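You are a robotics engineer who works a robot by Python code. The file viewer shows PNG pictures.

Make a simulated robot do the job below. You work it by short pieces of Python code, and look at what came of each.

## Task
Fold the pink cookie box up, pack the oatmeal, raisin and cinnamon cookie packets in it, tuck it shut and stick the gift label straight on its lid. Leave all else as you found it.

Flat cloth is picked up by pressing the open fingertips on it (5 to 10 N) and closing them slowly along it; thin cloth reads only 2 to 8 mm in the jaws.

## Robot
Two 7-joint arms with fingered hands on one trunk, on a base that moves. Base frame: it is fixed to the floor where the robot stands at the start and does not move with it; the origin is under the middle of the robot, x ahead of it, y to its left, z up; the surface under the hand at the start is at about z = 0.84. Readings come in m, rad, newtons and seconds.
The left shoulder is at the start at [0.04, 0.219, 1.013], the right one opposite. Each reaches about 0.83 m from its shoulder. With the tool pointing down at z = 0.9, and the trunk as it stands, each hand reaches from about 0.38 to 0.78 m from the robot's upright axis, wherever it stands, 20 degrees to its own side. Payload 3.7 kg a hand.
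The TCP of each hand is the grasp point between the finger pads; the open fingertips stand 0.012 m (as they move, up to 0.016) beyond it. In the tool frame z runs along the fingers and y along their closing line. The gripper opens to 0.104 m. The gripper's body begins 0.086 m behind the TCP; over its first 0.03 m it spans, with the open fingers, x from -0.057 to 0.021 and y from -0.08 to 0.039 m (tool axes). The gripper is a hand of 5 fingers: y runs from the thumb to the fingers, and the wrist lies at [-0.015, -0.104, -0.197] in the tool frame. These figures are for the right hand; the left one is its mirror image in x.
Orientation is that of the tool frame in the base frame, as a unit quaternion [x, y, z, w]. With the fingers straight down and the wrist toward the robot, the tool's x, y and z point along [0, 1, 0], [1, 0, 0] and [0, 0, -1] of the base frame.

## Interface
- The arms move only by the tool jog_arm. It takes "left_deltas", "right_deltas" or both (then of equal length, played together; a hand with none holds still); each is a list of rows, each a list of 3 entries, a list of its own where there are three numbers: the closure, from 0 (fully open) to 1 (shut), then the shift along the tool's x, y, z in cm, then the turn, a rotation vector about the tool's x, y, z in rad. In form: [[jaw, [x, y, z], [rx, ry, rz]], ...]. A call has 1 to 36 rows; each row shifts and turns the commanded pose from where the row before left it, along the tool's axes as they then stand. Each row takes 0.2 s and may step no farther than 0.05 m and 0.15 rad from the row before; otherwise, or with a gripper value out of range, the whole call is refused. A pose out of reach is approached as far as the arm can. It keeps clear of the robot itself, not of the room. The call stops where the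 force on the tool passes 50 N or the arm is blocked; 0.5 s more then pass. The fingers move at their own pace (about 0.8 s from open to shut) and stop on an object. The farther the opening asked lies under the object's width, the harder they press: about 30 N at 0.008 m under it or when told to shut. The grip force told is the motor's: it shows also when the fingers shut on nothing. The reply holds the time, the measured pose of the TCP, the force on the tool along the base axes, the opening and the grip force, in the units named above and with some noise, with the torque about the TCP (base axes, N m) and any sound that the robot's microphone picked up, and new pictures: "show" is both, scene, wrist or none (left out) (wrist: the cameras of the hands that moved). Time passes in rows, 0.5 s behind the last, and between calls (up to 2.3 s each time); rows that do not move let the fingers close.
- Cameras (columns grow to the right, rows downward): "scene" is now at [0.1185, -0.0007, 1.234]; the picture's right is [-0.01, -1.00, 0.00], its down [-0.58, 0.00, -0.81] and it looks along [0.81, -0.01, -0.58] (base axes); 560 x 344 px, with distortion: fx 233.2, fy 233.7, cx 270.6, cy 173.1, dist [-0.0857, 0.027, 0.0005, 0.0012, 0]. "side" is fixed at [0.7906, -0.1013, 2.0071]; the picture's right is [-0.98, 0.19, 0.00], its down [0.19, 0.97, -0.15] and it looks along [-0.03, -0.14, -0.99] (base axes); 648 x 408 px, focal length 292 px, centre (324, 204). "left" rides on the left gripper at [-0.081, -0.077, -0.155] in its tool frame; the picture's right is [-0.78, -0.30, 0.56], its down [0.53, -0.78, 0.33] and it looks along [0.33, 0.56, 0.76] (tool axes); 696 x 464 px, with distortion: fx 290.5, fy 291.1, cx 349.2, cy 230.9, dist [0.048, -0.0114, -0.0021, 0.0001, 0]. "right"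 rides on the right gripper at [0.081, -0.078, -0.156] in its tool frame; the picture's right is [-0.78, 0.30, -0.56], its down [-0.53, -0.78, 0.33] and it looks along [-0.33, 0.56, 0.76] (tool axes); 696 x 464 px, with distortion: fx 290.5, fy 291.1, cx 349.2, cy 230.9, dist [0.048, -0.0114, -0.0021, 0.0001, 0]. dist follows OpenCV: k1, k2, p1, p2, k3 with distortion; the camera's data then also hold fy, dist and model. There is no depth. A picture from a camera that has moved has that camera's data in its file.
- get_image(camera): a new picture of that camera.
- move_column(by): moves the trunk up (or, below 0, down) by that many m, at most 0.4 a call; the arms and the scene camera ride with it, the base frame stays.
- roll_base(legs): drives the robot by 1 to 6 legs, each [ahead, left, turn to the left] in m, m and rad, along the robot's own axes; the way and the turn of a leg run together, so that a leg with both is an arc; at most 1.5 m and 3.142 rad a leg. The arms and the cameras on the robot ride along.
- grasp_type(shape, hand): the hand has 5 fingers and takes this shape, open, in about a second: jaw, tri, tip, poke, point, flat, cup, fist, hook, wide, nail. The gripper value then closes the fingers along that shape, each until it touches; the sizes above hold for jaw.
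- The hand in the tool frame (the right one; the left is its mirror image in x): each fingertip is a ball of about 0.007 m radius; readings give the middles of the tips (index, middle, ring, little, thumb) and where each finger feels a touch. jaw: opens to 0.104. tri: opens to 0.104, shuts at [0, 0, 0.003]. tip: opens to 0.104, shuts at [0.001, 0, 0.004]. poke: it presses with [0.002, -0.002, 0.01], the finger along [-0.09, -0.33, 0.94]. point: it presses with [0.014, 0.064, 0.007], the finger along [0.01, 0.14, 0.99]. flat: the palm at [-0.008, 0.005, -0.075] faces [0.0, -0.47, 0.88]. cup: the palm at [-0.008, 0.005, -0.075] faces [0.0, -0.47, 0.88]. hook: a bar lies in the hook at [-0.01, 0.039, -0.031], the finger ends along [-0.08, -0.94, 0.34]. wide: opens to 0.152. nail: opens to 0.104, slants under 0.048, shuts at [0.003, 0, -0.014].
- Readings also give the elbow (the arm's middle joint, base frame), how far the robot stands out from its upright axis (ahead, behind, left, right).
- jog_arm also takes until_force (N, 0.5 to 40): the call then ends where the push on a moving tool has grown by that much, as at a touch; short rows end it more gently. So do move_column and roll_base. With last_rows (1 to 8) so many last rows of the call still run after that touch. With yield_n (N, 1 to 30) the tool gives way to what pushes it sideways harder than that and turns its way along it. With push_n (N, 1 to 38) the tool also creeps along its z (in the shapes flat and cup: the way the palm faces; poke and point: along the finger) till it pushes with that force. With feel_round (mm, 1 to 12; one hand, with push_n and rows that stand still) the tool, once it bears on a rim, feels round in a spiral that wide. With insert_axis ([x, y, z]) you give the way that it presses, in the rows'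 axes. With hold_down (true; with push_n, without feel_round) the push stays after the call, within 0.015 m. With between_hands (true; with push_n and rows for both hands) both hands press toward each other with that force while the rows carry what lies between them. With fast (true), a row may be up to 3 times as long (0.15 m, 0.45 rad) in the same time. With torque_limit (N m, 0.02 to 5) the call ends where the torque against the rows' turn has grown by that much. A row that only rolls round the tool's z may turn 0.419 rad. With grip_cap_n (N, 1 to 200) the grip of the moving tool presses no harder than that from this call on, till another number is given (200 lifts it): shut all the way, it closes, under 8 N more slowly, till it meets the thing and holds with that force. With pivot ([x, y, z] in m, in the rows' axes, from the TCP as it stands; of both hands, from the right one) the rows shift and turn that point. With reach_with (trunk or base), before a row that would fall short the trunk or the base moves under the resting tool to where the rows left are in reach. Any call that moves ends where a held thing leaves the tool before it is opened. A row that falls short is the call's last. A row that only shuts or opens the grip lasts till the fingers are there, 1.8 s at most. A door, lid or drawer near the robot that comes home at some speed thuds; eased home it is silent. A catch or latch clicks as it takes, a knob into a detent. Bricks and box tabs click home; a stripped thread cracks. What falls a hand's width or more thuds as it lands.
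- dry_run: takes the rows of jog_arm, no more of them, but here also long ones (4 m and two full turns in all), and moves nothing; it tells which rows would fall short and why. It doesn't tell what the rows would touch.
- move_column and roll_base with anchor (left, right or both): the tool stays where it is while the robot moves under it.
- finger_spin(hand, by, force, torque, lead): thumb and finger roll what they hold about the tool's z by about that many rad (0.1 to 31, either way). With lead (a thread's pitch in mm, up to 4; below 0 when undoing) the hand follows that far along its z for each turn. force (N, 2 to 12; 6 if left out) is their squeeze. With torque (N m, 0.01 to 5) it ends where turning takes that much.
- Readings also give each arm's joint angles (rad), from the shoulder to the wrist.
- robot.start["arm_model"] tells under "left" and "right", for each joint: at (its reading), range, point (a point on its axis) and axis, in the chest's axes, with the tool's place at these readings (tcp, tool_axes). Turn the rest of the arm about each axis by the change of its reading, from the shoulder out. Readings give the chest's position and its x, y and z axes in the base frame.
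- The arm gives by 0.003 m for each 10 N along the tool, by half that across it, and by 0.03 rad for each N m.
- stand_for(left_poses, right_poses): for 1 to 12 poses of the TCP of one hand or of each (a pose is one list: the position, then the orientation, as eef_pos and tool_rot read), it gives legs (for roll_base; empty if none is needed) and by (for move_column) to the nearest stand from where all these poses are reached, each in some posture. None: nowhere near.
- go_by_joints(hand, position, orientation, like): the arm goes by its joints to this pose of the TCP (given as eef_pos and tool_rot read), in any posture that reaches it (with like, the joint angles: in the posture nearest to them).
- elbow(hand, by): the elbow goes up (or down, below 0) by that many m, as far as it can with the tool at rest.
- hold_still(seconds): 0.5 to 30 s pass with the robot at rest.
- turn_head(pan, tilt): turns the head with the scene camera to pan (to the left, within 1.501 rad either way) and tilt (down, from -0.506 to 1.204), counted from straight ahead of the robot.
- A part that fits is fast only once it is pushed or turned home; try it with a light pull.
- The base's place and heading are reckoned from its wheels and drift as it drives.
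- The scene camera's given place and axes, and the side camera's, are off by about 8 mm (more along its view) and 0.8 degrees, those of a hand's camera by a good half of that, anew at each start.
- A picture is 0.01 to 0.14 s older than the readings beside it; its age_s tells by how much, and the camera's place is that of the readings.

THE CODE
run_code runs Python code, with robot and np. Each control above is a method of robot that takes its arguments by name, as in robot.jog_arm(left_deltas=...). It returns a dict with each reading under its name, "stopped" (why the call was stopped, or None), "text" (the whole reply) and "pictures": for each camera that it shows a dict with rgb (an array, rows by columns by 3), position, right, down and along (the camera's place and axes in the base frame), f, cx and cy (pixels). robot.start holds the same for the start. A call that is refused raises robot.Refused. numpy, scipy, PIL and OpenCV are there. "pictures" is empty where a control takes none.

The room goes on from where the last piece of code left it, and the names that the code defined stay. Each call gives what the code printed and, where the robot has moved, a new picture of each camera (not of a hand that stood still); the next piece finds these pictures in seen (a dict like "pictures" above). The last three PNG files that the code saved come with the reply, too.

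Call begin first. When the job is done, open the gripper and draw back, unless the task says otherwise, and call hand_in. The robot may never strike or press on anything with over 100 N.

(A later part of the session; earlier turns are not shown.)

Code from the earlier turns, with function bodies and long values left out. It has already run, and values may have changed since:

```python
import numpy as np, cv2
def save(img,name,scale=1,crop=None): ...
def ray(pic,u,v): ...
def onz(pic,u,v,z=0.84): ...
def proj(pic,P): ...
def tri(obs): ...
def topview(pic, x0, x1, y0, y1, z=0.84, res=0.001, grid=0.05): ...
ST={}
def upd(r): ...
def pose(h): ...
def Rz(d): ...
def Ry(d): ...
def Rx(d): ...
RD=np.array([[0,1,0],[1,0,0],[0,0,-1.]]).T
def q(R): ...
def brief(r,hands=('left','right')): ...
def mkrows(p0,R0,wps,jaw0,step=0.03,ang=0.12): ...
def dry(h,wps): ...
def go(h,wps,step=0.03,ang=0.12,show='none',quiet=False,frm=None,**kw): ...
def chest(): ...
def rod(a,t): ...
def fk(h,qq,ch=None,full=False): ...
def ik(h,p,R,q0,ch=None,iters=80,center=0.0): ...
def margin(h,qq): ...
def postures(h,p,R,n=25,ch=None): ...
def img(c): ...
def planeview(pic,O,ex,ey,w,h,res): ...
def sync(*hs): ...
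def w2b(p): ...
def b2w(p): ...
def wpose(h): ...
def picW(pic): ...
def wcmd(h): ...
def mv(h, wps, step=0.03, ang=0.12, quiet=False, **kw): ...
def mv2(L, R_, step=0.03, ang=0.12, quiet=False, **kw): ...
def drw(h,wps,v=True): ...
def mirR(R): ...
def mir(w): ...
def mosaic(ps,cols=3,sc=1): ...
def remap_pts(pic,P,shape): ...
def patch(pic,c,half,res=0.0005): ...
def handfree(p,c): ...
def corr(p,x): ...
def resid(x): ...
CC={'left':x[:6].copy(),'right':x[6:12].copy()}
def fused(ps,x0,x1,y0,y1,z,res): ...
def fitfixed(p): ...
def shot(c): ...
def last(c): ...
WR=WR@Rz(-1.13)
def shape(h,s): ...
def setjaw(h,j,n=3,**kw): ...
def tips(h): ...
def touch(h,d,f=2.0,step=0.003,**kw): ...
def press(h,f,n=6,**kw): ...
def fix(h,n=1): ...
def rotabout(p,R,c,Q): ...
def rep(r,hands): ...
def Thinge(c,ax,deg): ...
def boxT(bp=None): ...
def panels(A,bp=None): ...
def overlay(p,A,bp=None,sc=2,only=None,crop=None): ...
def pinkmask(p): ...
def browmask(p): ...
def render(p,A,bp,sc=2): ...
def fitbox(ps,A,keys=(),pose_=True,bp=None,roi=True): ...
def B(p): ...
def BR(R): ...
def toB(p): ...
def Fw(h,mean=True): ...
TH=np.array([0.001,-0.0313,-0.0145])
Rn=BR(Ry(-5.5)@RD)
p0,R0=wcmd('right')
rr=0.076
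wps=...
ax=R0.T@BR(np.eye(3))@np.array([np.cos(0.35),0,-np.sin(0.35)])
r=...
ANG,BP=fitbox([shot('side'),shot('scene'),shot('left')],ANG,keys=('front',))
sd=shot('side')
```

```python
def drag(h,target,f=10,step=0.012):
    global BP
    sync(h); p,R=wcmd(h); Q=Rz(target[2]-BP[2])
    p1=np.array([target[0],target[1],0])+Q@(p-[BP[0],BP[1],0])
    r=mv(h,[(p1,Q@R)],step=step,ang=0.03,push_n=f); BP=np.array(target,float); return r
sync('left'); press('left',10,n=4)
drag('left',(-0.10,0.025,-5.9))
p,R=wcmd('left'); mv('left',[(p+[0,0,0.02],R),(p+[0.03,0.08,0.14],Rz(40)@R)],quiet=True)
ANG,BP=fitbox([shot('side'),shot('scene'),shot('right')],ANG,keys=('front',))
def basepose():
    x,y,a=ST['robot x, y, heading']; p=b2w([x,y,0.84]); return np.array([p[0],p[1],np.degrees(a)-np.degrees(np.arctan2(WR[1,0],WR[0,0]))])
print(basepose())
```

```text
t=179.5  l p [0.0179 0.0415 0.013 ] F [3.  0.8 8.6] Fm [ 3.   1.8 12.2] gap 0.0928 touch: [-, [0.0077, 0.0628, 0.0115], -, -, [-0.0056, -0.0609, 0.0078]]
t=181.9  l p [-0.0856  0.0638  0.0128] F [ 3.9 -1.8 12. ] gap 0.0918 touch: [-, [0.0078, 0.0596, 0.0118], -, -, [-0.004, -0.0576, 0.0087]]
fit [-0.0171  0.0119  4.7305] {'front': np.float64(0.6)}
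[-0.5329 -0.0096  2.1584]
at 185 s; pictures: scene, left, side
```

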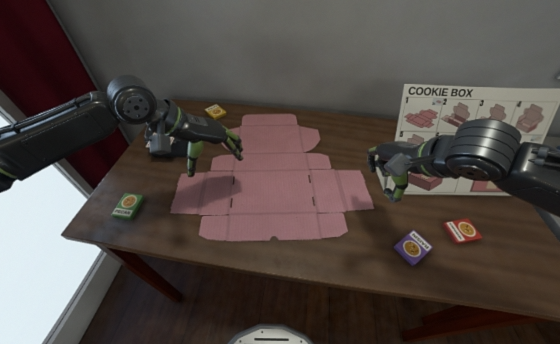

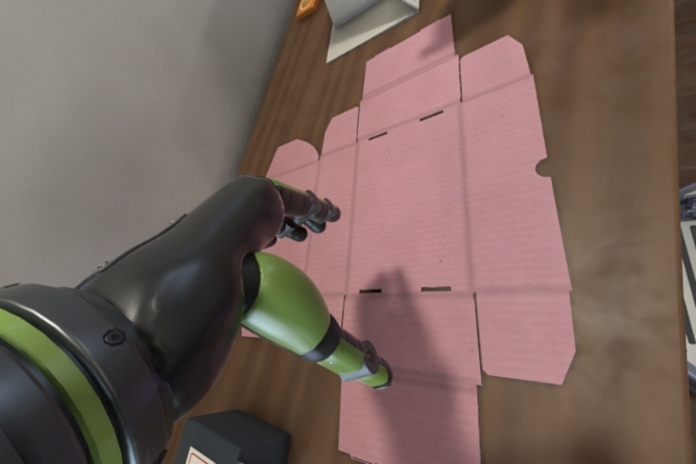

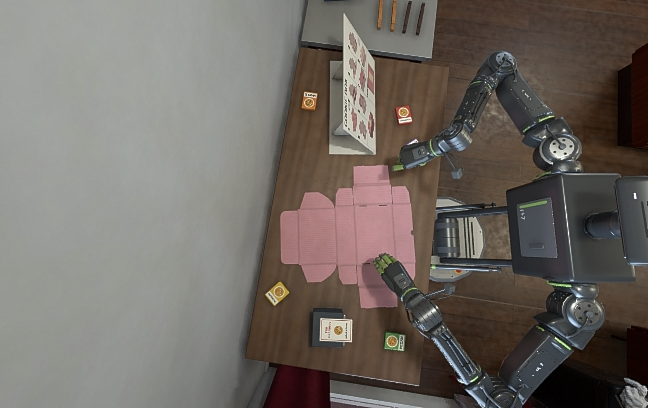

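```python
shape('left','poke'); shape('right','poke')
print(ST['left_fingertips'][0],ST['right_fingertips'][0])
def tipoff(h,i=0): return np.array(ST[h+'_fingertips'][i])
def at(h,pt,R,i=0): return (np.array(pt,float)-R@tipoff(h,i),R)
Rp=BR(Ry(-10)@RD)
sync()
Lw=[at('left',B((0.09,0.218,0.10)),Rp),at('left',B((0.09,0.218,0.025)),Rp)]
Rw=[at('right',B((0.09,-0.218,0.10)),Rp),at('right',B((0.09,-0.218,0.025)),Rp)]
if drw('left',Lw) and drw('right',Rw):
    mv2(Lw,Rw)
    for h in('left','right'):
        fix(h); touch(h,(0,0,-0.025),2,quiet=True); print(h,toB(tips(h)[0]))
```

```text
[-0.0024, 0.0001, 0.0034] [0.0015, 0.0027, 0.0038]
left every row is in reach
right every row is in reach
t=191.5  l p [0.0541 0.2392 0.0252] err [ 0.3  0.4 -3.1] F [ 0.1 -0.3 -0.7] gap 0.0000  r p [ 0.0874 -0.2002  0.0303] err [-0.  -0.5  2. ] F [ 0.2 -0.4 -0.4] gap 0.0000
t=194.5 STOP: stopped in row 9 (left hand): the force on the tool changed by as much as was asked; the commanded pose now li  l p [0.0542 0.2402 0.0096] F [-0.3  0.7  0.7] gap 0.0000 touch: [[-0.0053, 0.0033, 0.0113], -, -, -, -]
left [0.089  0.2196 0.0062]
t=197.6 STOP: stopped in row 8 (right hand): the force on the tool changed by as much as was asked; the commanded pose now l  r p [ 0.087  -0.1983  0.0107] F [0.1 0.3 0.3] gap 0.0000 touch: [[0.0047, 0.0039, 0.011], -, -, -, -]
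right [ 0.0878 -0.2162  0.0078]
at 198 s; pictures: scene, right, left, side
```

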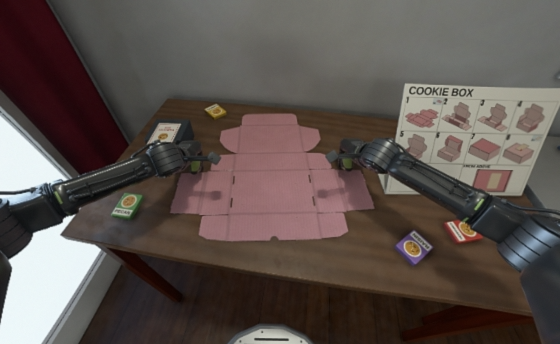

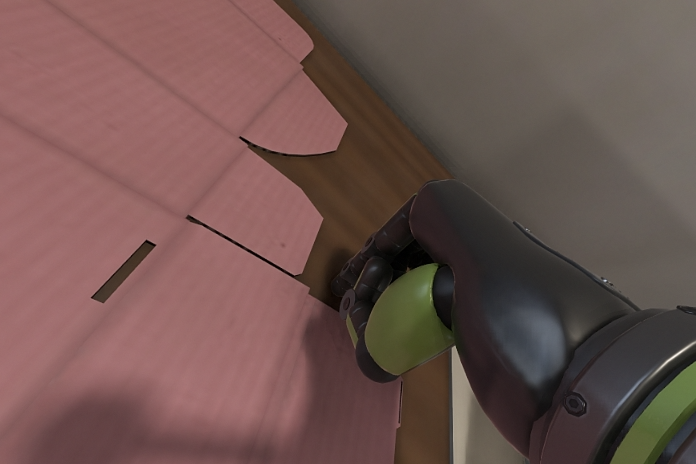

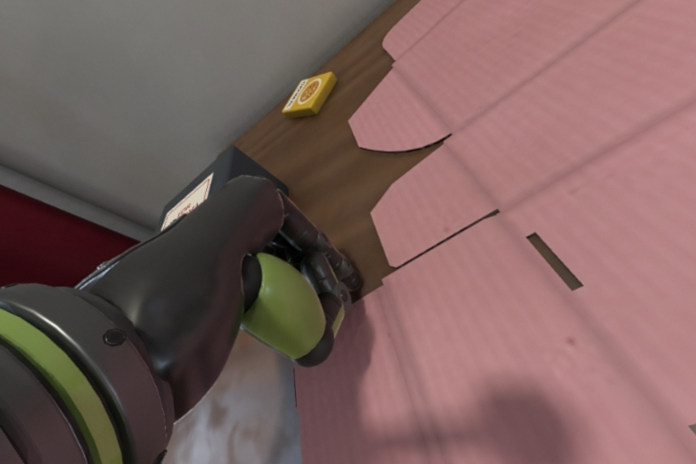

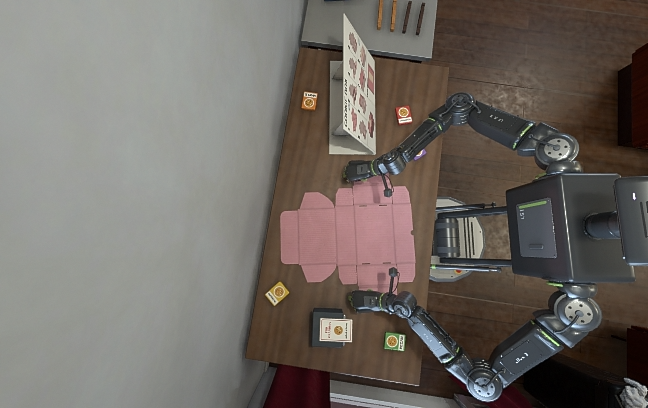

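```python
def Bp(bp,p): return Rz(bp[2])@np.array(p,float)+[bp[0],bp[1],0]
def pull(target,xb=0.079,yb=0.218):
    sync(); L=[];R_=[]
    for h,s,lst in(('left',1,L),('right',-1,R_)):
        t=tips(h)[0]; p,R=wcmd(h)
        for bp in (BP,target):
            g=Bp(bp,(xb,s*yb,0)); lst.append((p+[g[0]-t[0],g[1]-t[1],0],R))
    return mv2(L,R_,step=0.007,push_n=2.5)
r=pull(np.array([-0.11,0.025,-3.]))
ANG,BP=fitbox([shot('side'),shot('scene')],ANG,bp=[-0.11,0.025,-3.])
```

```text
t=202.1  l p [-0.0193  0.2404  0.0099] err [ 0.  -1.2 -0.4] F [-0.3  0.4  1.9] gap 0.0000 touch: [[-0.0048, 0.0047, 0.0113], -, -, -, -]  r p [-0.0453 -0.2002  0.0101] err [-1.5 -1.5 -0.6] F [0.9 0.6 1.5] gap 0.0000 touch: [[0.0028, -0.0041, 0.0074], -, -, -, -]
fit [-0.1089  0.0246 -3.221 ] {}
at 202 s; pictures: scene, right, left, side
```

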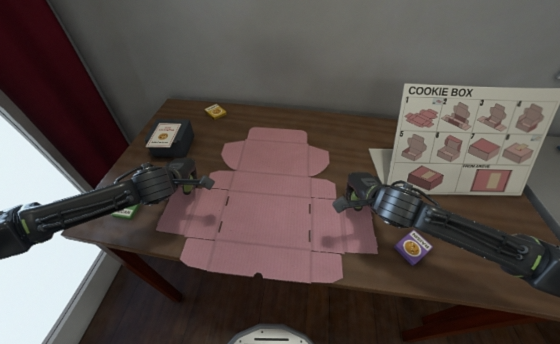

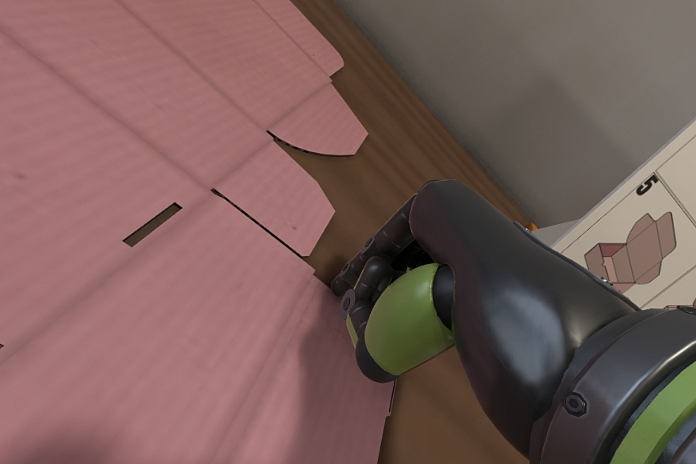

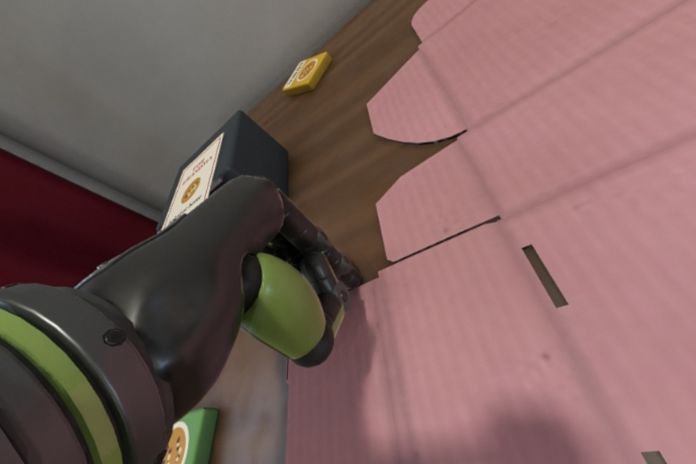

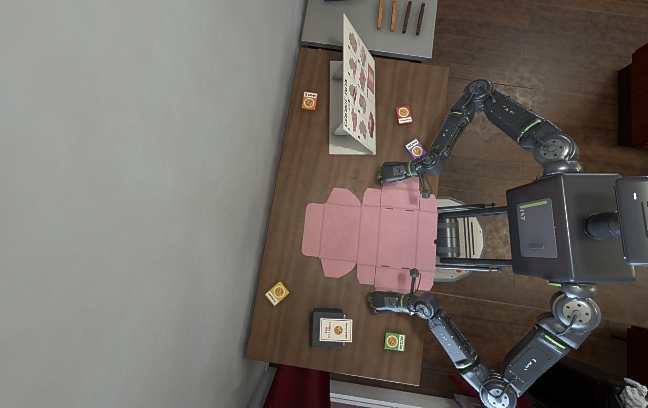

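```python
r=pull(np.array([-0.204,0.036,-5.9]))
sync(); mv2([(wcmd('left')[0]+[0.005,0,0.01],wcmd('left')[1]),(wcmd('left')[0]+[0.05,0.03,0.18],Rz(-6)@RD)],[(wcmd('right')[0]+[0.005,0,0.01],wcmd('right')[1]),(wcmd('right')[0]+[0.05,0,0.18],Rz(-6)@RD)],quiet=True)
ANG,BP=fitbox([shot('side'),shot('scene')],ANG,keys=('front',),bp=[-0.204,0.036,-5.9])
# new work frame: on the blank, square with the table edge
sd_old=picW(robot.get_image(camera='side')['pictures']['side'])
WO=w2b([BP[0],BP[1],0]); WR=WR@Rz(-5.9); BP=np.array([0,0,BP[2]+5.9])
bp_=basepose(); print(bp_)
def drive(x,y,a):
    b=basepose(); d=Rz(-b[2])@np.array([x-b[0],y-b[1],0])
    r=upd(robot.roll_base(legs=[[float(d[0]),float(d[1]),0.0],[0,0,float(np.radians(a-b[2]))]])); sync(); print(r['stopped'],basepose()); return r
drive(-0.54,0.0,0)
```

```text
t=206.0  l p [-0.1054  0.2476  0.0103] err [-0.5  0.8  0.4] F [ 0.7 -0.   0.9] gap 0.0000 touch: [[-0.0032, 0.0001, 0.0091], -, -, -, -]  r p [-0.1477 -0.1895  0.011 ] err [0.3 1.3 0.9] F [ 0.   0.4 -0.3] gap 0.0000 touch: [[0.0026, -0.0058, 0.0068], -, -, -, -]
fit [-0.2029  0.0357 -5.6514] {'front': np.float64(2.0)}
[-0.3237 -0.079   8.0584]
None [-0.5488 -0.003  -0.0203]
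at 211 s; pictures: scene, right, left, side
```

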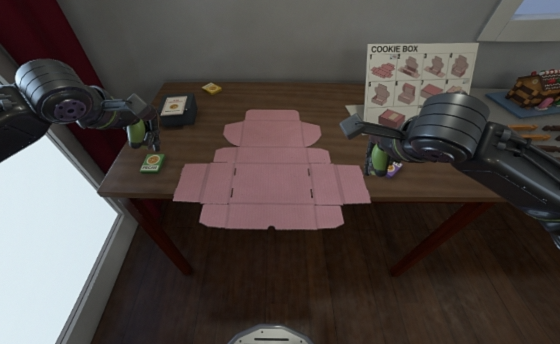

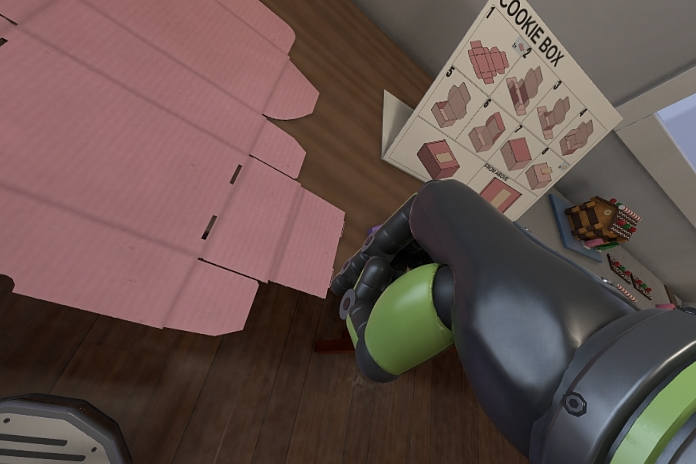

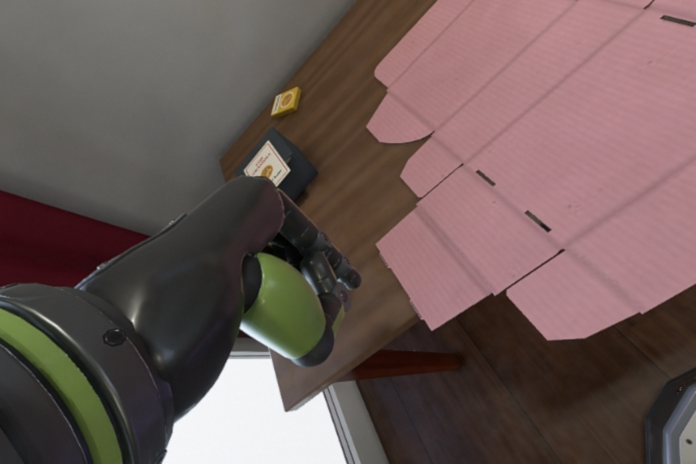

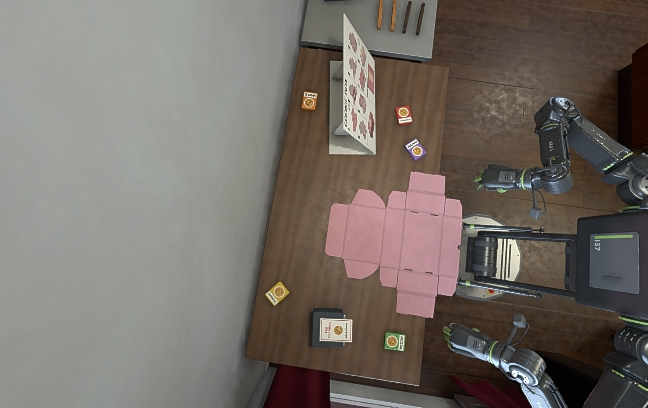

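```python
SIDEW=last('side')
def shot(c):
    r=upd(robot.get_image(camera=c)); p=picW(r['pictures'][c]); p['cam']=c
    if c=='side': o=dict(SIDEW); o['rgb']=p['rgb']; return o
    return corr(p,CC[c])
def last(c):
    if c=='side': o=dict(SIDEW); o['rgb']=seen[c]['rgb']; return o
    p=picW(seen[c]); p['cam']=c; return corr(p,CC[c])
def rereg(b_on,b_true):
    # shift the work frame so that what is measured at b_on reads b_true
    global WO,WR
    Q=Rz(b_on[2]-b_true[2]); o=np.array([b_on[0],b_on[1],0])-Q@np.array([b_true[0],b_true[1],0])
    WO=w2b(o); WR=WR@Q
a_,b1=fitbox([last('left'),last('right')],ANG,keys=('front',))
a_,b2=fitbox([last('scene')],ANG,keys=('front',))
a_,b3=fitbox([last('side')],ANG,keys=('front',))
rereg(b1,BP)
shape('left','jaw'); shape('right','nail'); setjaw('right',0.55)
RL=Rx(-0.9)@Rz(-90)@RD
sync()
Rn=Ry(-25)@RD
def thumbpose(th,y,rad=0.064,off=0.0095,R=Rn):
    t=np.radians(th); c=np.array([-0.0765-rad*np.cos(t)-off*np.sin(t),y,0.001+rad*np.sin(t)-off*np.cos(t)])
    return (B(c)-BR(R)@TH,BR(R))
Lw=[(B((0.02,0.055,0.08)),RL),(B((0.02,0.055,0.03)),RL)]
Rw=[(B((-0.19,-0.07,0.08)),Rn),(B((-0.18,-0.07,-0.03))-Rn@TH,Rn)]
print(drw('left',Lw),drw('right',Rw+[thumbpose(t,-0.07) for t in (-10,0,45,90,135)]))
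print([np.round(toB(thumbpose(t,-0.07)[0]+Rn@np.array([0,0.0305,-0.0145])),3) for t in (-10,0,45,90,135)])
```

```text
fit [-0.0035  0.0039 -0.2957] {'front': np.float64(0.7)}
fit [-0.0033  0.0026  0.1776] {'front': np.float64(-0.2)}
fit [ 0.0005 -0.0005  0.3155] {'front': np.float64(6.2)}
left every row is in reach
right right hand would fall short: row 1 (row 1: joint 4 at its end (1 is at the shoulder); short by 0.1 m and 0.244 rad; another posture of the arm reaches the last pose; with reach_with the robot looks for a place from which the rows are in reach)
True False
[array([-0.082, -0.071,  0.007]), array([-0.084, -0.071,  0.018]), array([-0.072, -0.071,  0.066]), array([-0.03 , -0.071,  0.091]), array([ 0.018, -0.071,  0.079])]
at 216 s; pictures: scene, right, left, side
```

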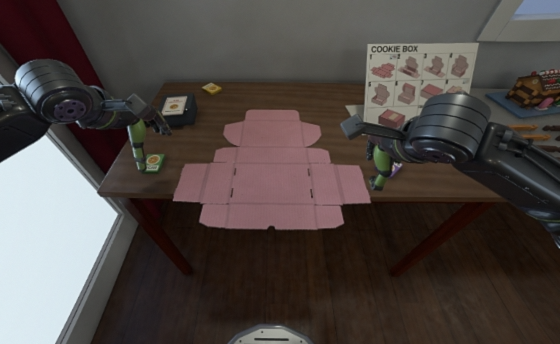

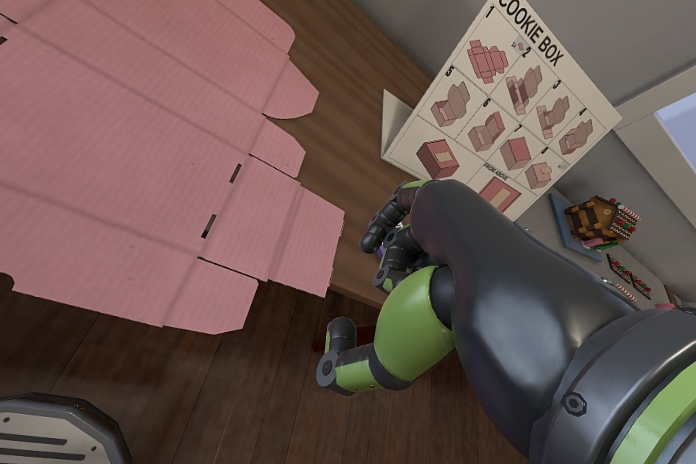

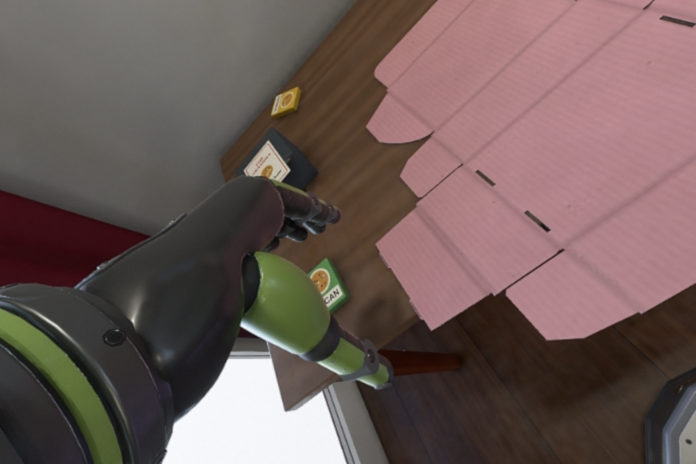

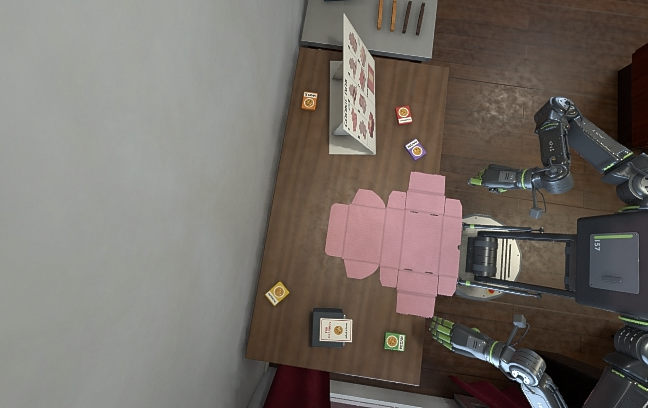

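```python
def chk(h,wps,d=(0,0,0),v=False,q0=None):
    cp,cR=chest(); ch=(cp+WR@np.array(d,float),cR)
    qq=np.array(ST[h+'_joint angles'] if q0 is None else q0); out=[]
    for w in wps:
        qq,e,a=ik(h,w2b(w[0]),WR@w[1],qq,ch,iters=50,center=0.3)
        m=margin(h,qq); out.append('%s%.2f(j%d)'%('X%.3f/'%e if e>0.002 or a>0.02 else '',m.min(),m.argmin()+1))
        if v: print(np.round(qq,2),'elbow',np.round(b2w(fk(h,qq,ch,True)[2][3]),2))
    return ' '.join(out)
for dx in(0,-0.04,-0.08):
  for tl in(-18,-25):
    R=Ry(tl)@RD
    print(dx,tl,chk('right',[((-0.14,-0.07,0.04),R),((-0.14,-0.07,-0.02),R)]+[thumbpose(t,-0.07,R=R) for t in (-10,0,45,90,135)],(dx,0,0)))
  for yaw in(-90,-70,-50): print('   L',yaw,chk('left',[((0.02,0.055,0.012),Rz(yaw)@RD)],(dx,0,0)))
```

```text
0 -18 0.24(j4) 0.38(j4) 0.47(j4) 0.44(j4) 0.37(j4) 0.46(j4) 0.63(j6)
0 -25 0.24(j4) 0.39(j4) 0.47(j4) 0.44(j4) 0.36(j4) 0.43(j4) 0.61(j4)
   L -90 0.71(j2)
   L -70 0.83(j2)
   L -50 0.89(j2)
-0.04 -18 0.35(j4) 0.48(j4) 0.59(j4) 0.56(j4) 0.50(j4) 0.58(j6) 0.67(j2)
-0.04 -25 0.34(j4) 0.48(j4) 0.58(j4) 0.54(j4) 0.47(j4) 0.57(j4) 0.65(j2)
   L -90 0.47(j4)
   L -70 0.70(j2)
   L -50 0.79(j2)
-0.08 -18 0.47(j4) 0.60(j4) 0.72(j4) 0.69(j4) 0.63(j6) 0.65(j6) 0.69(j2)
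-0.08 -25 0.46(j4) 0.59(j4) 0.70(j4) 0.67(j4) 0.60(j4) 0.67(j2) 0.67(j2)
   L -90 X0.030/0.33(j4)
   L -70 0.40(j4)
   L -50 0.65(j2)
at 216 s; pictures: none, as the robot has not moved
```

```python
mv('left',Lw,quiet=True); fix('left'); touch('left',(0,0,-0.025),2,quiet=True); press('left',10,hold_down=True)
mv('right',[((-0.13,-0.12,0.09),Rn),(B((-0.173,-0.07,0.03))-Rn@TH,Rn)],quiet=True); fix('right')
mv('right',[(B((-0.173,-0.07,-0.016))-Rn@TH,Rn)],step=0.015)
mv('right',[thumbpose(-5,-0.07)],step=0.01)
for ths in ((0,5,10),(20,30),(40,50,60),(70,80,90)):
    r=mv('right',[thumbpose(t,-0.07)+(None,2) for t in ths]+[thumbpose(ths[-1],-0.07)+(None,3)])
ANG['front']=90
ANG,_=fitbox([shot('side'),shot('scene'),shot('left')],ANG,keys=('front',),pose_=False)
```

```text
t=225.2 STOP: stopped in row 8 (left hand): the force on the tool changed by as much as was asked; the commanded pose now li  l p [0.0203 0.0544 0.0142] F [ 0.  -0.7  0.9] gap 0.0979 touch: [-, [0.008, 0.0622, 0.0115], -, -, -]
t=227.1  l p [0.0213 0.0533 0.013 ] F [-0.1  1.1  8.3] Fm [-0.9  1.1  8. ] gap 0.0970 touch: [-, [0.0096, 0.0627, 0.0111], -, -, [-0.0001, -0.0601, 0.0082]]
t=232.5  r p [-0.1386 -0.0729 -0.0148] err [-0.4 -1.1  1.1] F [-0.4 -0.   0.9] gap 0.0467 touch: [[0.0036, 0.0271, -0.0063], -, -, -, -]
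t=233.9  r p [-0.1046 -0.0706 -0.0117] err [0.1 0.8 2.3] F [-0.3  0.8 -0.2] gap 0.0467
t=236.3  r p [-0.1068 -0.0714  0.0034] err [-0.4  0.   0.6] F [-0.2 -0.1 -2.6] Fm [ 0.2  0.2 -2.4] gap 0.0480 touch: [-, -, -, -, [0.0006, -0.0282, -0.019]]
t=238.4  r p [-0.1015 -0.0713  0.026 ] err [0.4 0.2 1.1] F [-0.4 -1.3 -2.5] Fm [-1.4 -1.4 -3.7] gap 0.0466 touch: [-, -, -, -, [0.001, -0.0269, -0.019]]
t=240.8  r p [-0.0841 -0.0737  0.0523] err [-2.1 -2.4  0.5] F [-3.4 -2.6 -2.3] Fm [-5.4 -2.6 -2.9] gap 0.0468 touch: [-, -, -, -, [0.0005, -0.0258, -0.0169]]
t=243.1  r p [-0.0514 -0.072   0.0667] err [-0.2 -0.8  1.6] F [-4.7 -2.7 -2.5] Fm [-4.1 -2.5 -2.3] gap 0.0463 touch: [-, -, -, -, [0.0009, -0.0248, -0.0123]]
fit [0.     0.     0.2486] {'front': np.float64(72.2)}
at 244 s; pictures: scene, right, left, side
```

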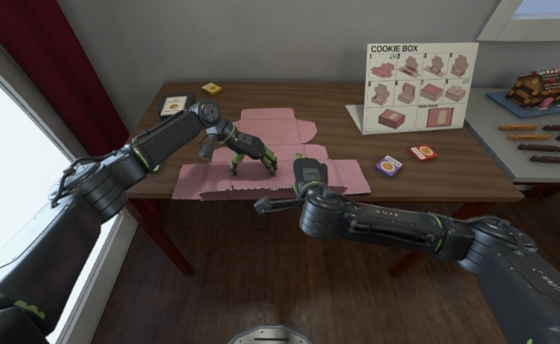

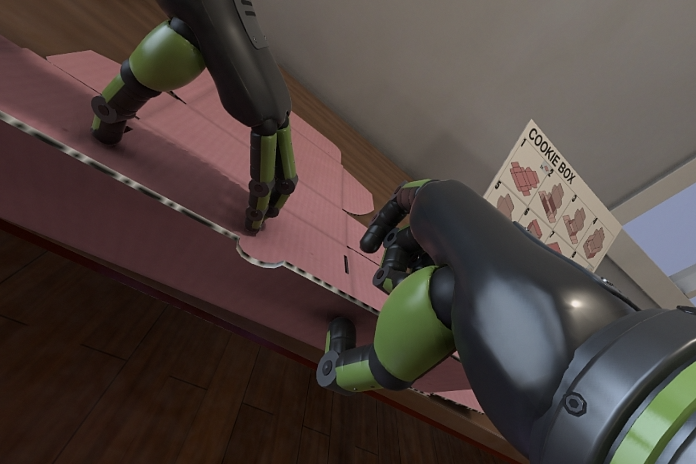

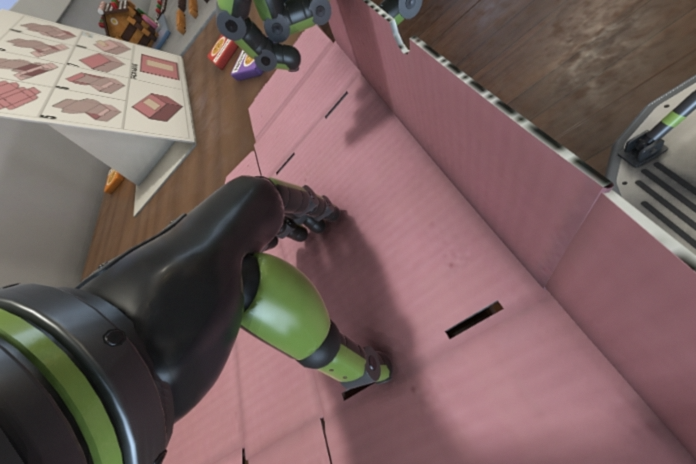

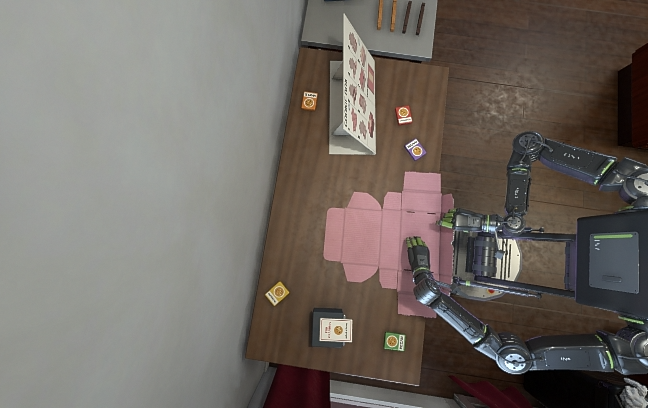

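```python
def look(keys=(),cams=('side','scene','left','right'),pose_=True):
    global ANG,BP,LP
    LP=[shot(c) for c in cams]
    ANG,BP=fitbox(LP,ANG,keys=keys,pose_=pose_)
look(('front',)); look(('front',))
print('thumb',toB(tips('right')[4]))
for th in (75,60,45,30):
    r=mv('right',[thumbpose(th,-0.07)+(None,2),thumbpose(th,-0.07)+(None,3)])
    if 'right_touch' not in r['text']: break
ANG['front']=th+10
look(('front',))
save(mosaic([overlay(LP[2],ANG,sc=1),overlay(LP[3],ANG,sc=1)],2),'a.png')
```

```text
fit [ 0.0128 -0.0032  4.1232] {'front': np.float64(69.0)}
fit [ 0.0138 -0.0021  4.6961] {'front': np.float64(68.6)}
thumb [-0.105  -0.0609  0.0674]
t=252.8  r p [-0.0484 -0.0783  0.0628] err [-0.6  0.1  2.4] F [-2.5  0.9 -0.3] Fm [-2.3  1.  -0.3] gap 0.0466 touch: [-, -, -, -, [0.0009, -0.0246, -0.0139]]
t=254.9  r p [-0.0622 -0.0787  0.054 ] err [0.1 0.8 2.2] F [-1.3 -0.7 -0.6] Fm [-0.9 -0.5 -0.3] gap 0.0465 touch: [-, -, -, -, [0.0009, -0.0233, -0.0154]]
t=256.3  r p [-0.0738 -0.0786  0.0417] err [0.2 1.9 2.1] F [ 0.8 -0.2  0.5] Fm [-0.2 -0.1  0. ] gap 0.0471
fit [ 0.0147 -0.0036  6.1538] {'front': np.float64(50.1)}
at 257 s; pictures: scene, right, left, side, a.png
```

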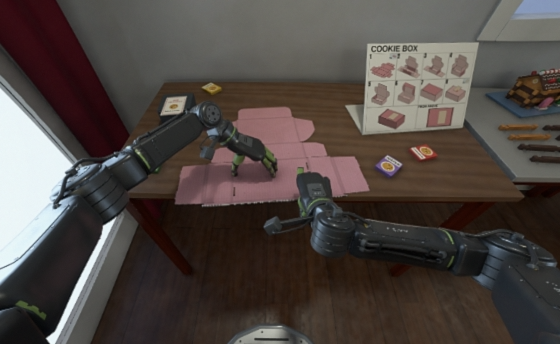

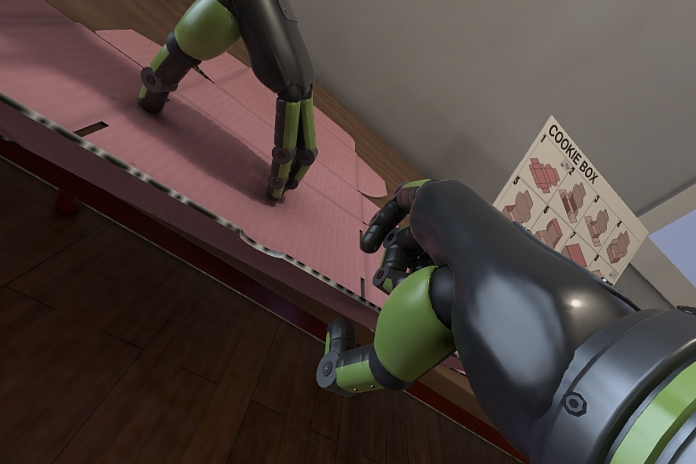

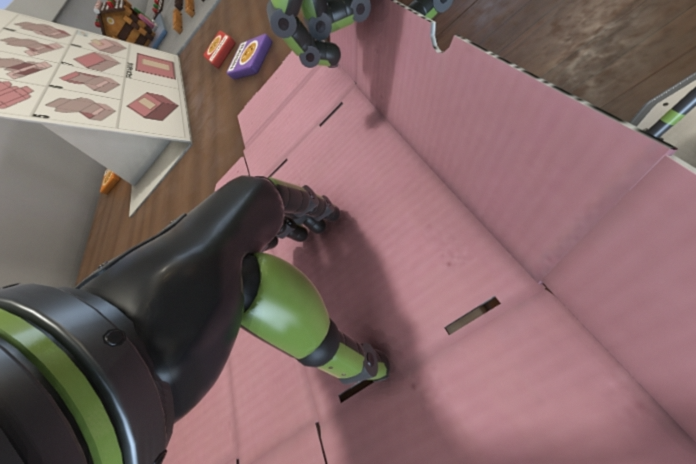

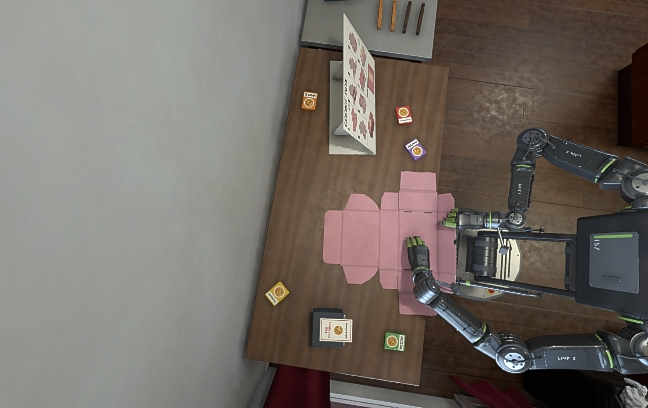

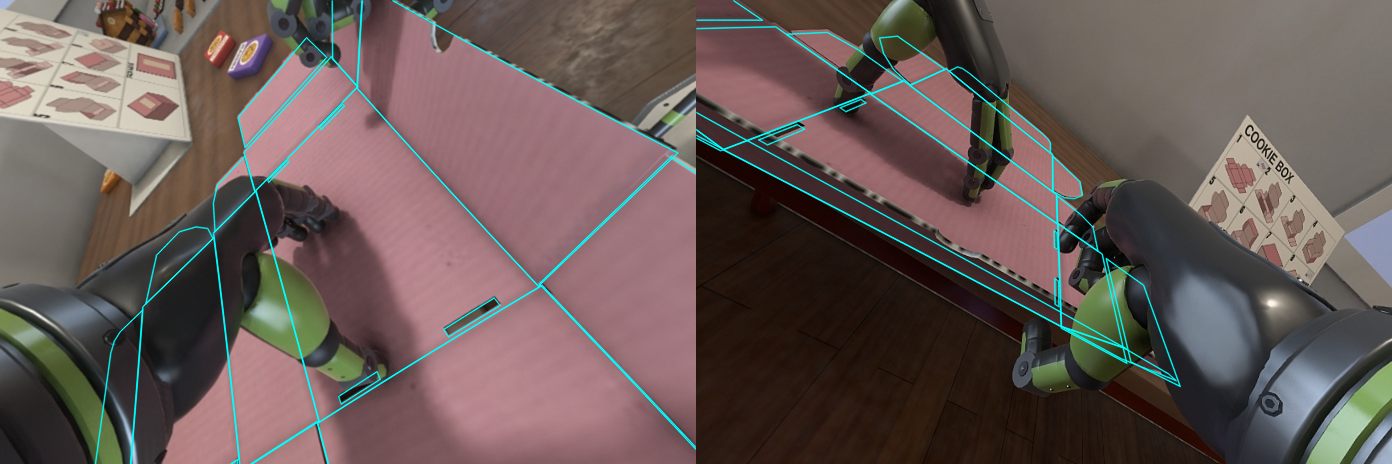

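```python
def pinkmask(p):
    f=cv2.GaussianBlur(p['rgb'],(0,0),0.6).astype(float)+1; r_,g_,b_=f[...,0],f[...,1],f[...,2]
    return (b_/g_>0.97)&(r_/g_>1.2)&(r_/g_<2.1)&(r_>32)&(b_/g_<1.35)
def browmask(p):
    f=cv2.GaussianBlur(p['rgb'],(0,0),0.6).astype(float)+1; r_,g_,b_=f[...,0],f[...,1],f[...,2]
    return (b_/g_<0.9)&(r_/g_>1.1)&(r_>22)
sync()
p,R=wcmd('right'); mv('right',[(p+[-0.025,0,0.0],R),(p+[-0.025,0,0.06],R),((-0.05,-0.2,0.15),Ry(-10)@RD)],quiet=True)
p,R=wcmd('left'); mv('left',[(p+[0,0,0.05],R),((0.0,0.2,0.15),Ry(-10)@RD)],quiet=True)
shape('left','hook'); print(ST['left_fingertips'])
shape('left','poke'); shape('right','poke')
look(('front',))
Rp=Ry(-20)@RD
Lw=[at('left',B((0.09,0.218,0.10)),Rp),at('left',B((0.09,0.218,0.025)),Rp)]
Rw=[at('right',B((0.09,-0.218,0.10)),Rp),at('right',B((0.09,-0.218,0.025)),Rp)]
if drw('left',Lw) and drw('right',Rw):
    mv2(Lw,Rw)
    for h in('left','right'):
        fix(h); touch(h,(0,0,-0.025),2,quiet=True); print(h,toB(tips(h)[0]))
    pull(np.array([-0.012,0,0.]))
    sync(); mv2([(wcmd('left')[0]+[0.005,0,0.01],Rp),((0.0,0.2,0.15),Ry(-10)@RD)],[(wcmd('right')[0]+[0.005,0,0.01],Rp),((0,-0.2,0.15),Ry(-10)@RD)],quiet=True)
    BP=np.array([-0.012,0,0.]); look(('front',))
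```

```text
[[-0.008, 0.0353, -0.0139], [0.0098, 0.0399, -0.0079], [0.0293, 0.0327, -0.0139], [0.0466, 0.0228, -0.0281], [-0.0479, 0.0497, -0.0415]]
fit [ 0.0153 -0.0032  6.0992] {'front': np.float64(51.0)}
left every row is in reach
right every row is in reach
t=274.0  l p [0.0795 0.2253 0.0214] err [-0.7  0.4 -5.7] F [ 0.9 -0.2  0.5] gap 0.0000  r p [ 0.1202 -0.213   0.0329] err [-4.  -0.7  4.8] F [-0.3  0.1 -0.1] gap 0.0000
t=277.0 STOP: stopped in row 9 (left hand): the force on the tool changed by as much as was asked; the commanded pose now li  l p [0.0793 0.2248 0.008 ] F [-0.2 -0.1  2.1] gap 0.0000 touch: [[-0.0045, 0.0017, 0.0111], -, -, -, -]
left [0.0889 0.2167 0.005 ]
t=280.2 STOP: stopped in row 9 (right hand): the force on the tool changed by as much as was asked; the commanded pose now l  r p [ 0.1216 -0.2106  0.0093] F [1.  0.1 1. ] gap 0.0000 touch: [[0.0031, -0.0007, 0.0101], -, -, -, -]
right [ 0.0852 -0.2157  0.0068]
t=282.7  l p [0.0661 0.2212 0.0081] err [-0.1  1.1  0.2] F [0.3 0.2 2.7] gap 0.0000 touch: [[-0.0044, 0.0019, 0.0099], -, -, -, -]  r p [ 0.0655 -0.219   0.009 ] err [-0.2  1.  -0.3] F [1.3 1.2 3.7] gap 0.0000 touch: [[0.004, 0.0012, 0.0082], -, -, -, -]
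fit [-0.0121  0.001  -0.1766] {'front': np.float64(50.7)}
at 285 s; pictures: scene, right, left, side
```

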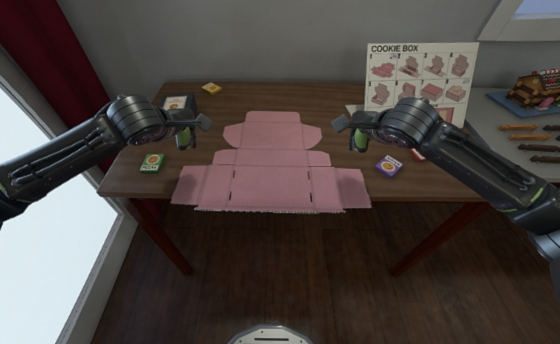

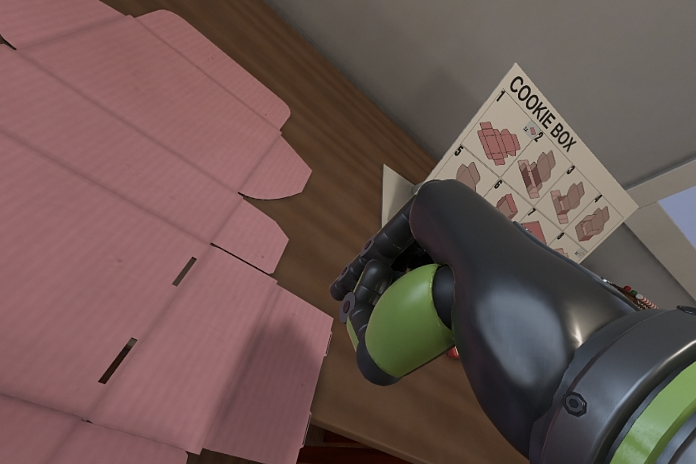

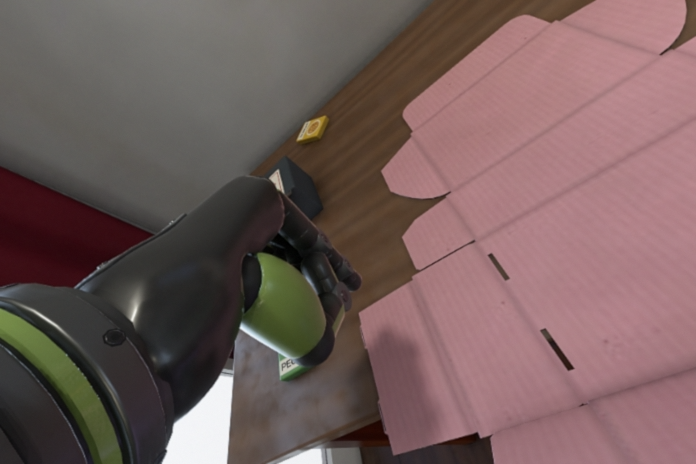

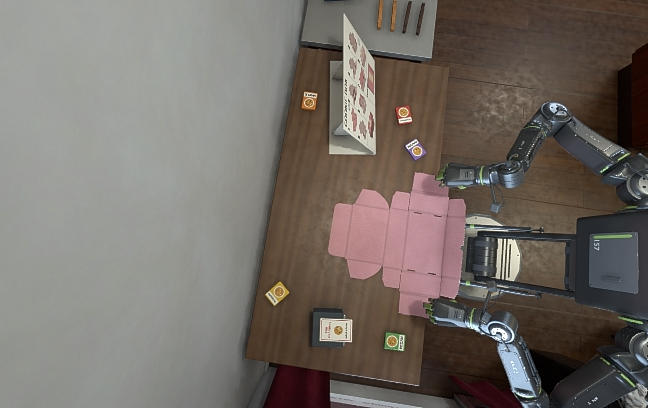

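```python
shape('left','point'); PT=np.array(ST['left_fingertips'][0]); print(ST['left_fingertips'])
def chk(h,wps,base=None,dz=0,v=False,q0=None):
    cp,cR=chest()
    if base is not None:
        c=b2w(cp); cp=w2b([base[0],base[1],c[2]]); cR=WR@Rz(base[2])
    ch=(cp+[0,0,dz],cR)
    qq=np.array(ST[h+'_joint angles'] if q0 is None else q0); out=[]
    for w in wps:
        qq,e,a=ik(h,w2b(w[0]),WR@w[1],qq,ch,iters=50,center=0.3)
        m=margin(h,qq); out.append('%s%.2f(j%d)'%('X%.3f/'%e if e>0.002 or a>0.02 else '',m.min(),m.argmin()+1))
        if v: print(np.round(qq,2),'elbow',np.round(b2w(fk(h,qq,ch,True)[2][3]),2),'wrist',np.round(b2w(fk(h,qq,ch,True)[2][5]),2))
    return ' '.join(out)
RLp=Rz(-80)@Ry(-22)@RD
def lidpose(th,y=0.155,rad=0.168,off=0.012,R=None):
    R=RLp if R is None else R
    t=np.radians(th); c=np.array([0.0765+rad*np.cos(t)+off*np.sin(t),y,0.001+rad*np.sin(t)-off*np.cos(t)])
    return (B(c)-BR(R)@PT,BR(R))
RH=Ry(-28)@Rz(90)@RD
Lw=[lidpose(t) for t in(15,45,90,125)]
Rw=[(B((-0.064,-0.03,0.0)),Rz(60)@RD),(B((0.01,0.03,0.012)),RH)]
for base in((-0.40,0.08,-20),(-0.36,0.08,-20),(-0.38,0.12,-25),(-0.42,0.12,-35),(-0.34,0.05,-10)):
    print(base,chk('left',Lw,base),'|',chk('right',Rw,base))
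```

```text
[[-0.0132, 0.0599, 0.0015], [0.0092, -0.007, -0.0534], [0.025, -0.0103, -0.0603], [0.0377, -0.01, -0.0619], [-0.0182, 0.0326, -0.0257]]
(-0.4, 0.08, -20) 0.77(j6) 0.73(j6) 0.57(j4) 0.23(j4) | 0.49(j4) 0.65(j4)
(-0.36, 0.08, -20) 0.87(j6) 0.79(j6) 0.41(j4) 0.10(j4) | 0.35(j4) 0.50(j4)
(-0.38, 0.12, -25) 0.93(j6) 0.84(j6) 0.39(j4) 0.07(j4) | 0.49(j4) 0.62(j4)
(-0.42, 0.12, -35) 0.88(j6) 0.76(j6) 0.46(j4) 0.14(j4) | 0.74(j2) 0.54(j2)
(-0.34, 0.05, -10) 0.79(j6) 0.73(j6) 0.49(j4) 0.17(j4) | 0.17(j4) 0.33(j4)
at 286 s; pictures: scene, side
```

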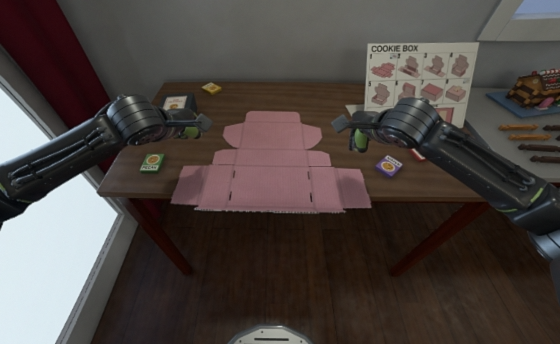

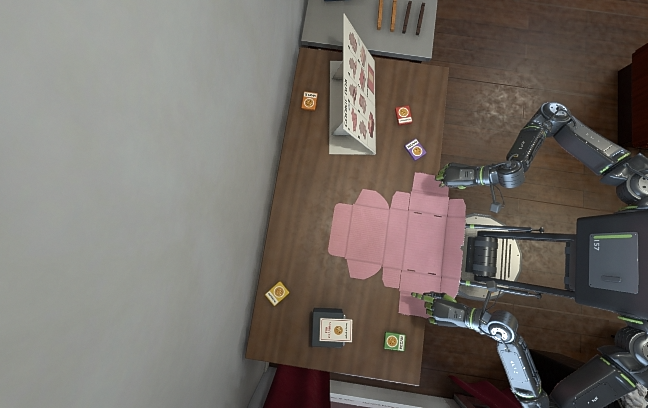

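```python
for base in((-0.44,0.03,-15),(-0.42,0.0,-15),(-0.46,0.05,-20),(-0.43,0.0,-8)):
    print(base,chk('left',Lw,base),'|',chk('right',Rw,base))
print(chk('left',Lw,(-0.43,0.02,-15),v=True))
mv2([((-0.08,0.2,0.2),Ry(-10)@RD)],[((-0.06,-0.12,0.2),Ry(-10)@RD)],quiet=True)
drive(-0.43,0.02,-15)
upd(robot.turn_head(pan=0.22,tilt=0.8))
def reg(keys=(),cams=('left','right','scene')):
    a_,b1=fitbox([shot(c) for c in cams],ANG,keys=keys); rereg(b1,BP); sync()
reg(('front',))
```

```text
(-0.44, 0.03, -15) X0.005/0.19(j4) 0.57(j6) 0.68(j6) 0.49(j4) | 0.59(j4) 0.68(j2)
(-0.42, 0.0, -15) 0.34(j4) 0.55(j6) 0.65(j6) 0.48(j4) | 0.54(j4) 0.63(j2)
(-0.46, 0.05, -20) X0.005/0.18(j4) 0.59(j6) 0.70(j6) 0.48(j4) | 0.73(j4) 0.60(j2)
(-0.43, 0.0, -8) X0.025/0.03(j4) X0.019/0.03(j4) X0.097/0.03(j4) X0.156/0.03(j4) | 0.48(j4) 0.68(j4)
[ 1.07  0.57 -0.49  0.25  1.76 -1.47 -1.77] elbow [-0.06  0.32  0.24] wrist [0.22 0.38 0.16]
[ 0.79  0.8  -0.37  1.    1.82 -1.44 -1.31] elbow [-0.11  0.39  0.2 ] wrist [0.18 0.38 0.23]
[ 0.31  1.04 -0.01  1.68  1.93 -1.33 -0.98] elbow [-0.2   0.47  0.2 ] wrist [0.07 0.38 0.29]
[-0.24  0.95  0.43  2.04  1.89 -1.31 -0.93] elbow [-0.29  0.48  0.17] wrist [-0.03  0.38  0.27]
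0.22(j4) 0.57(j6) 0.68(j6) 0.47(j4)
None [ -0.4325   0.0249 -14.3157]
fit [-0.0093  0.0033  0.2809] {'front': np.float64(51.3)}
at 291 s; pictures: scene, right, left, side
```

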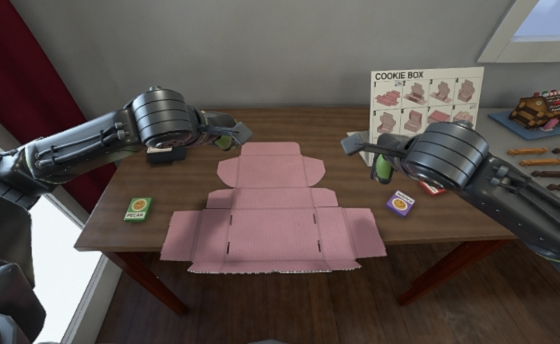

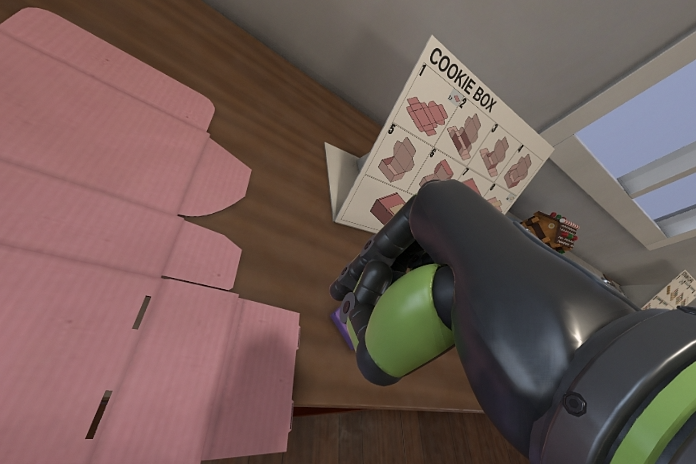

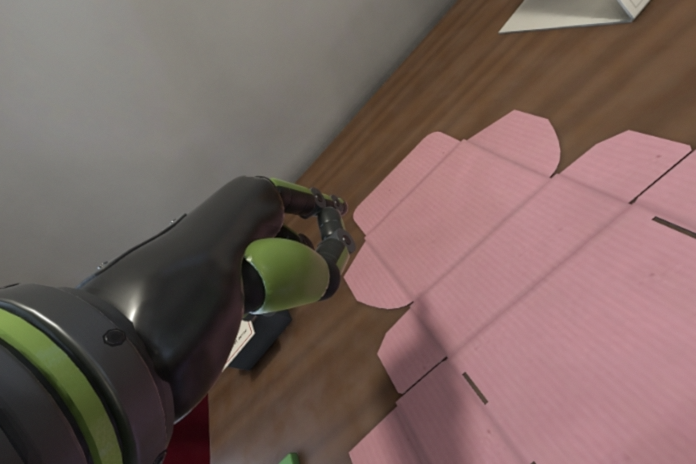

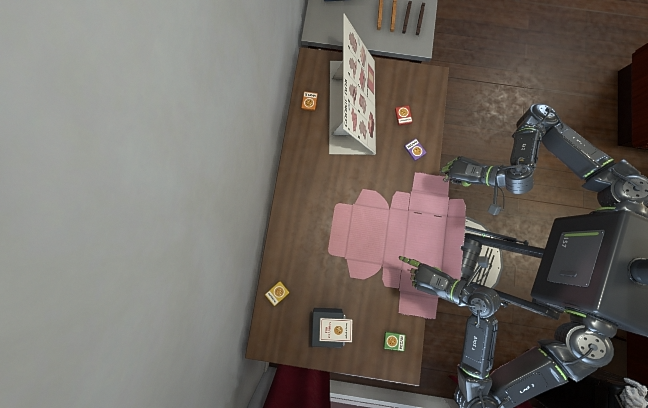

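```python
Rq=Rz(55)@RD
mv('right',[at('right',B((-0.064,-0.03,0.09)),Rq),at('right',B((-0.064,-0.03,0.025)),Rq)],quiet=True); fix('right')
touch('right',(0,0,-0.022),1.5,step=0.002); print(toB(tips('right')[0]))
t0=tips('right')[0]
p,R=wcmd('right'); z0=p[2]-(t0[2]-0.009)
r=mv('right',[((p[0]-0.001,p[1],z0-0.012),R,None,6),((p[0]-0.001,p[1],z0-0.012),R,None,2)]); print(toB(tips('right')[0]))
sd=shot('side');sc_=shot('scene');lf=shot('left')
save(mosaic([topview(sd,0.1,0.45,0.1,0.5,z=0.06,res=0.0007),topview(sc_,0.1,0.45,0.1,0.5,z=0.06,res=0.0007)],2),'a.png')
```

```text
t=297.7 STOP: stopped in row 10 (right hand): the force on the tool changed by as much as was asked; the commanded pose now   r p [-0.0734 -0.0261  0.0128] F [0.1 0.3 2.4] gap 0.0000 touch: [[0.0056, 0.0002, 0.0098], -, -, -, -]
[-0.0649 -0.0264  0.0108]
t=299.5  r p [-0.0758 -0.0272  0.0005] err [-1.4 -1.1  1.5] F [-0.5 -0.6  3.4] Fm [-0.8 -0.8  3.6] gap 0.0000 touch: [[-0.0039, 0.0043, 0.0108], -, -, -, -]
[-0.0646 -0.0257 -0.0037]
at 300 s; pictures: scene, right, side, a.png
```

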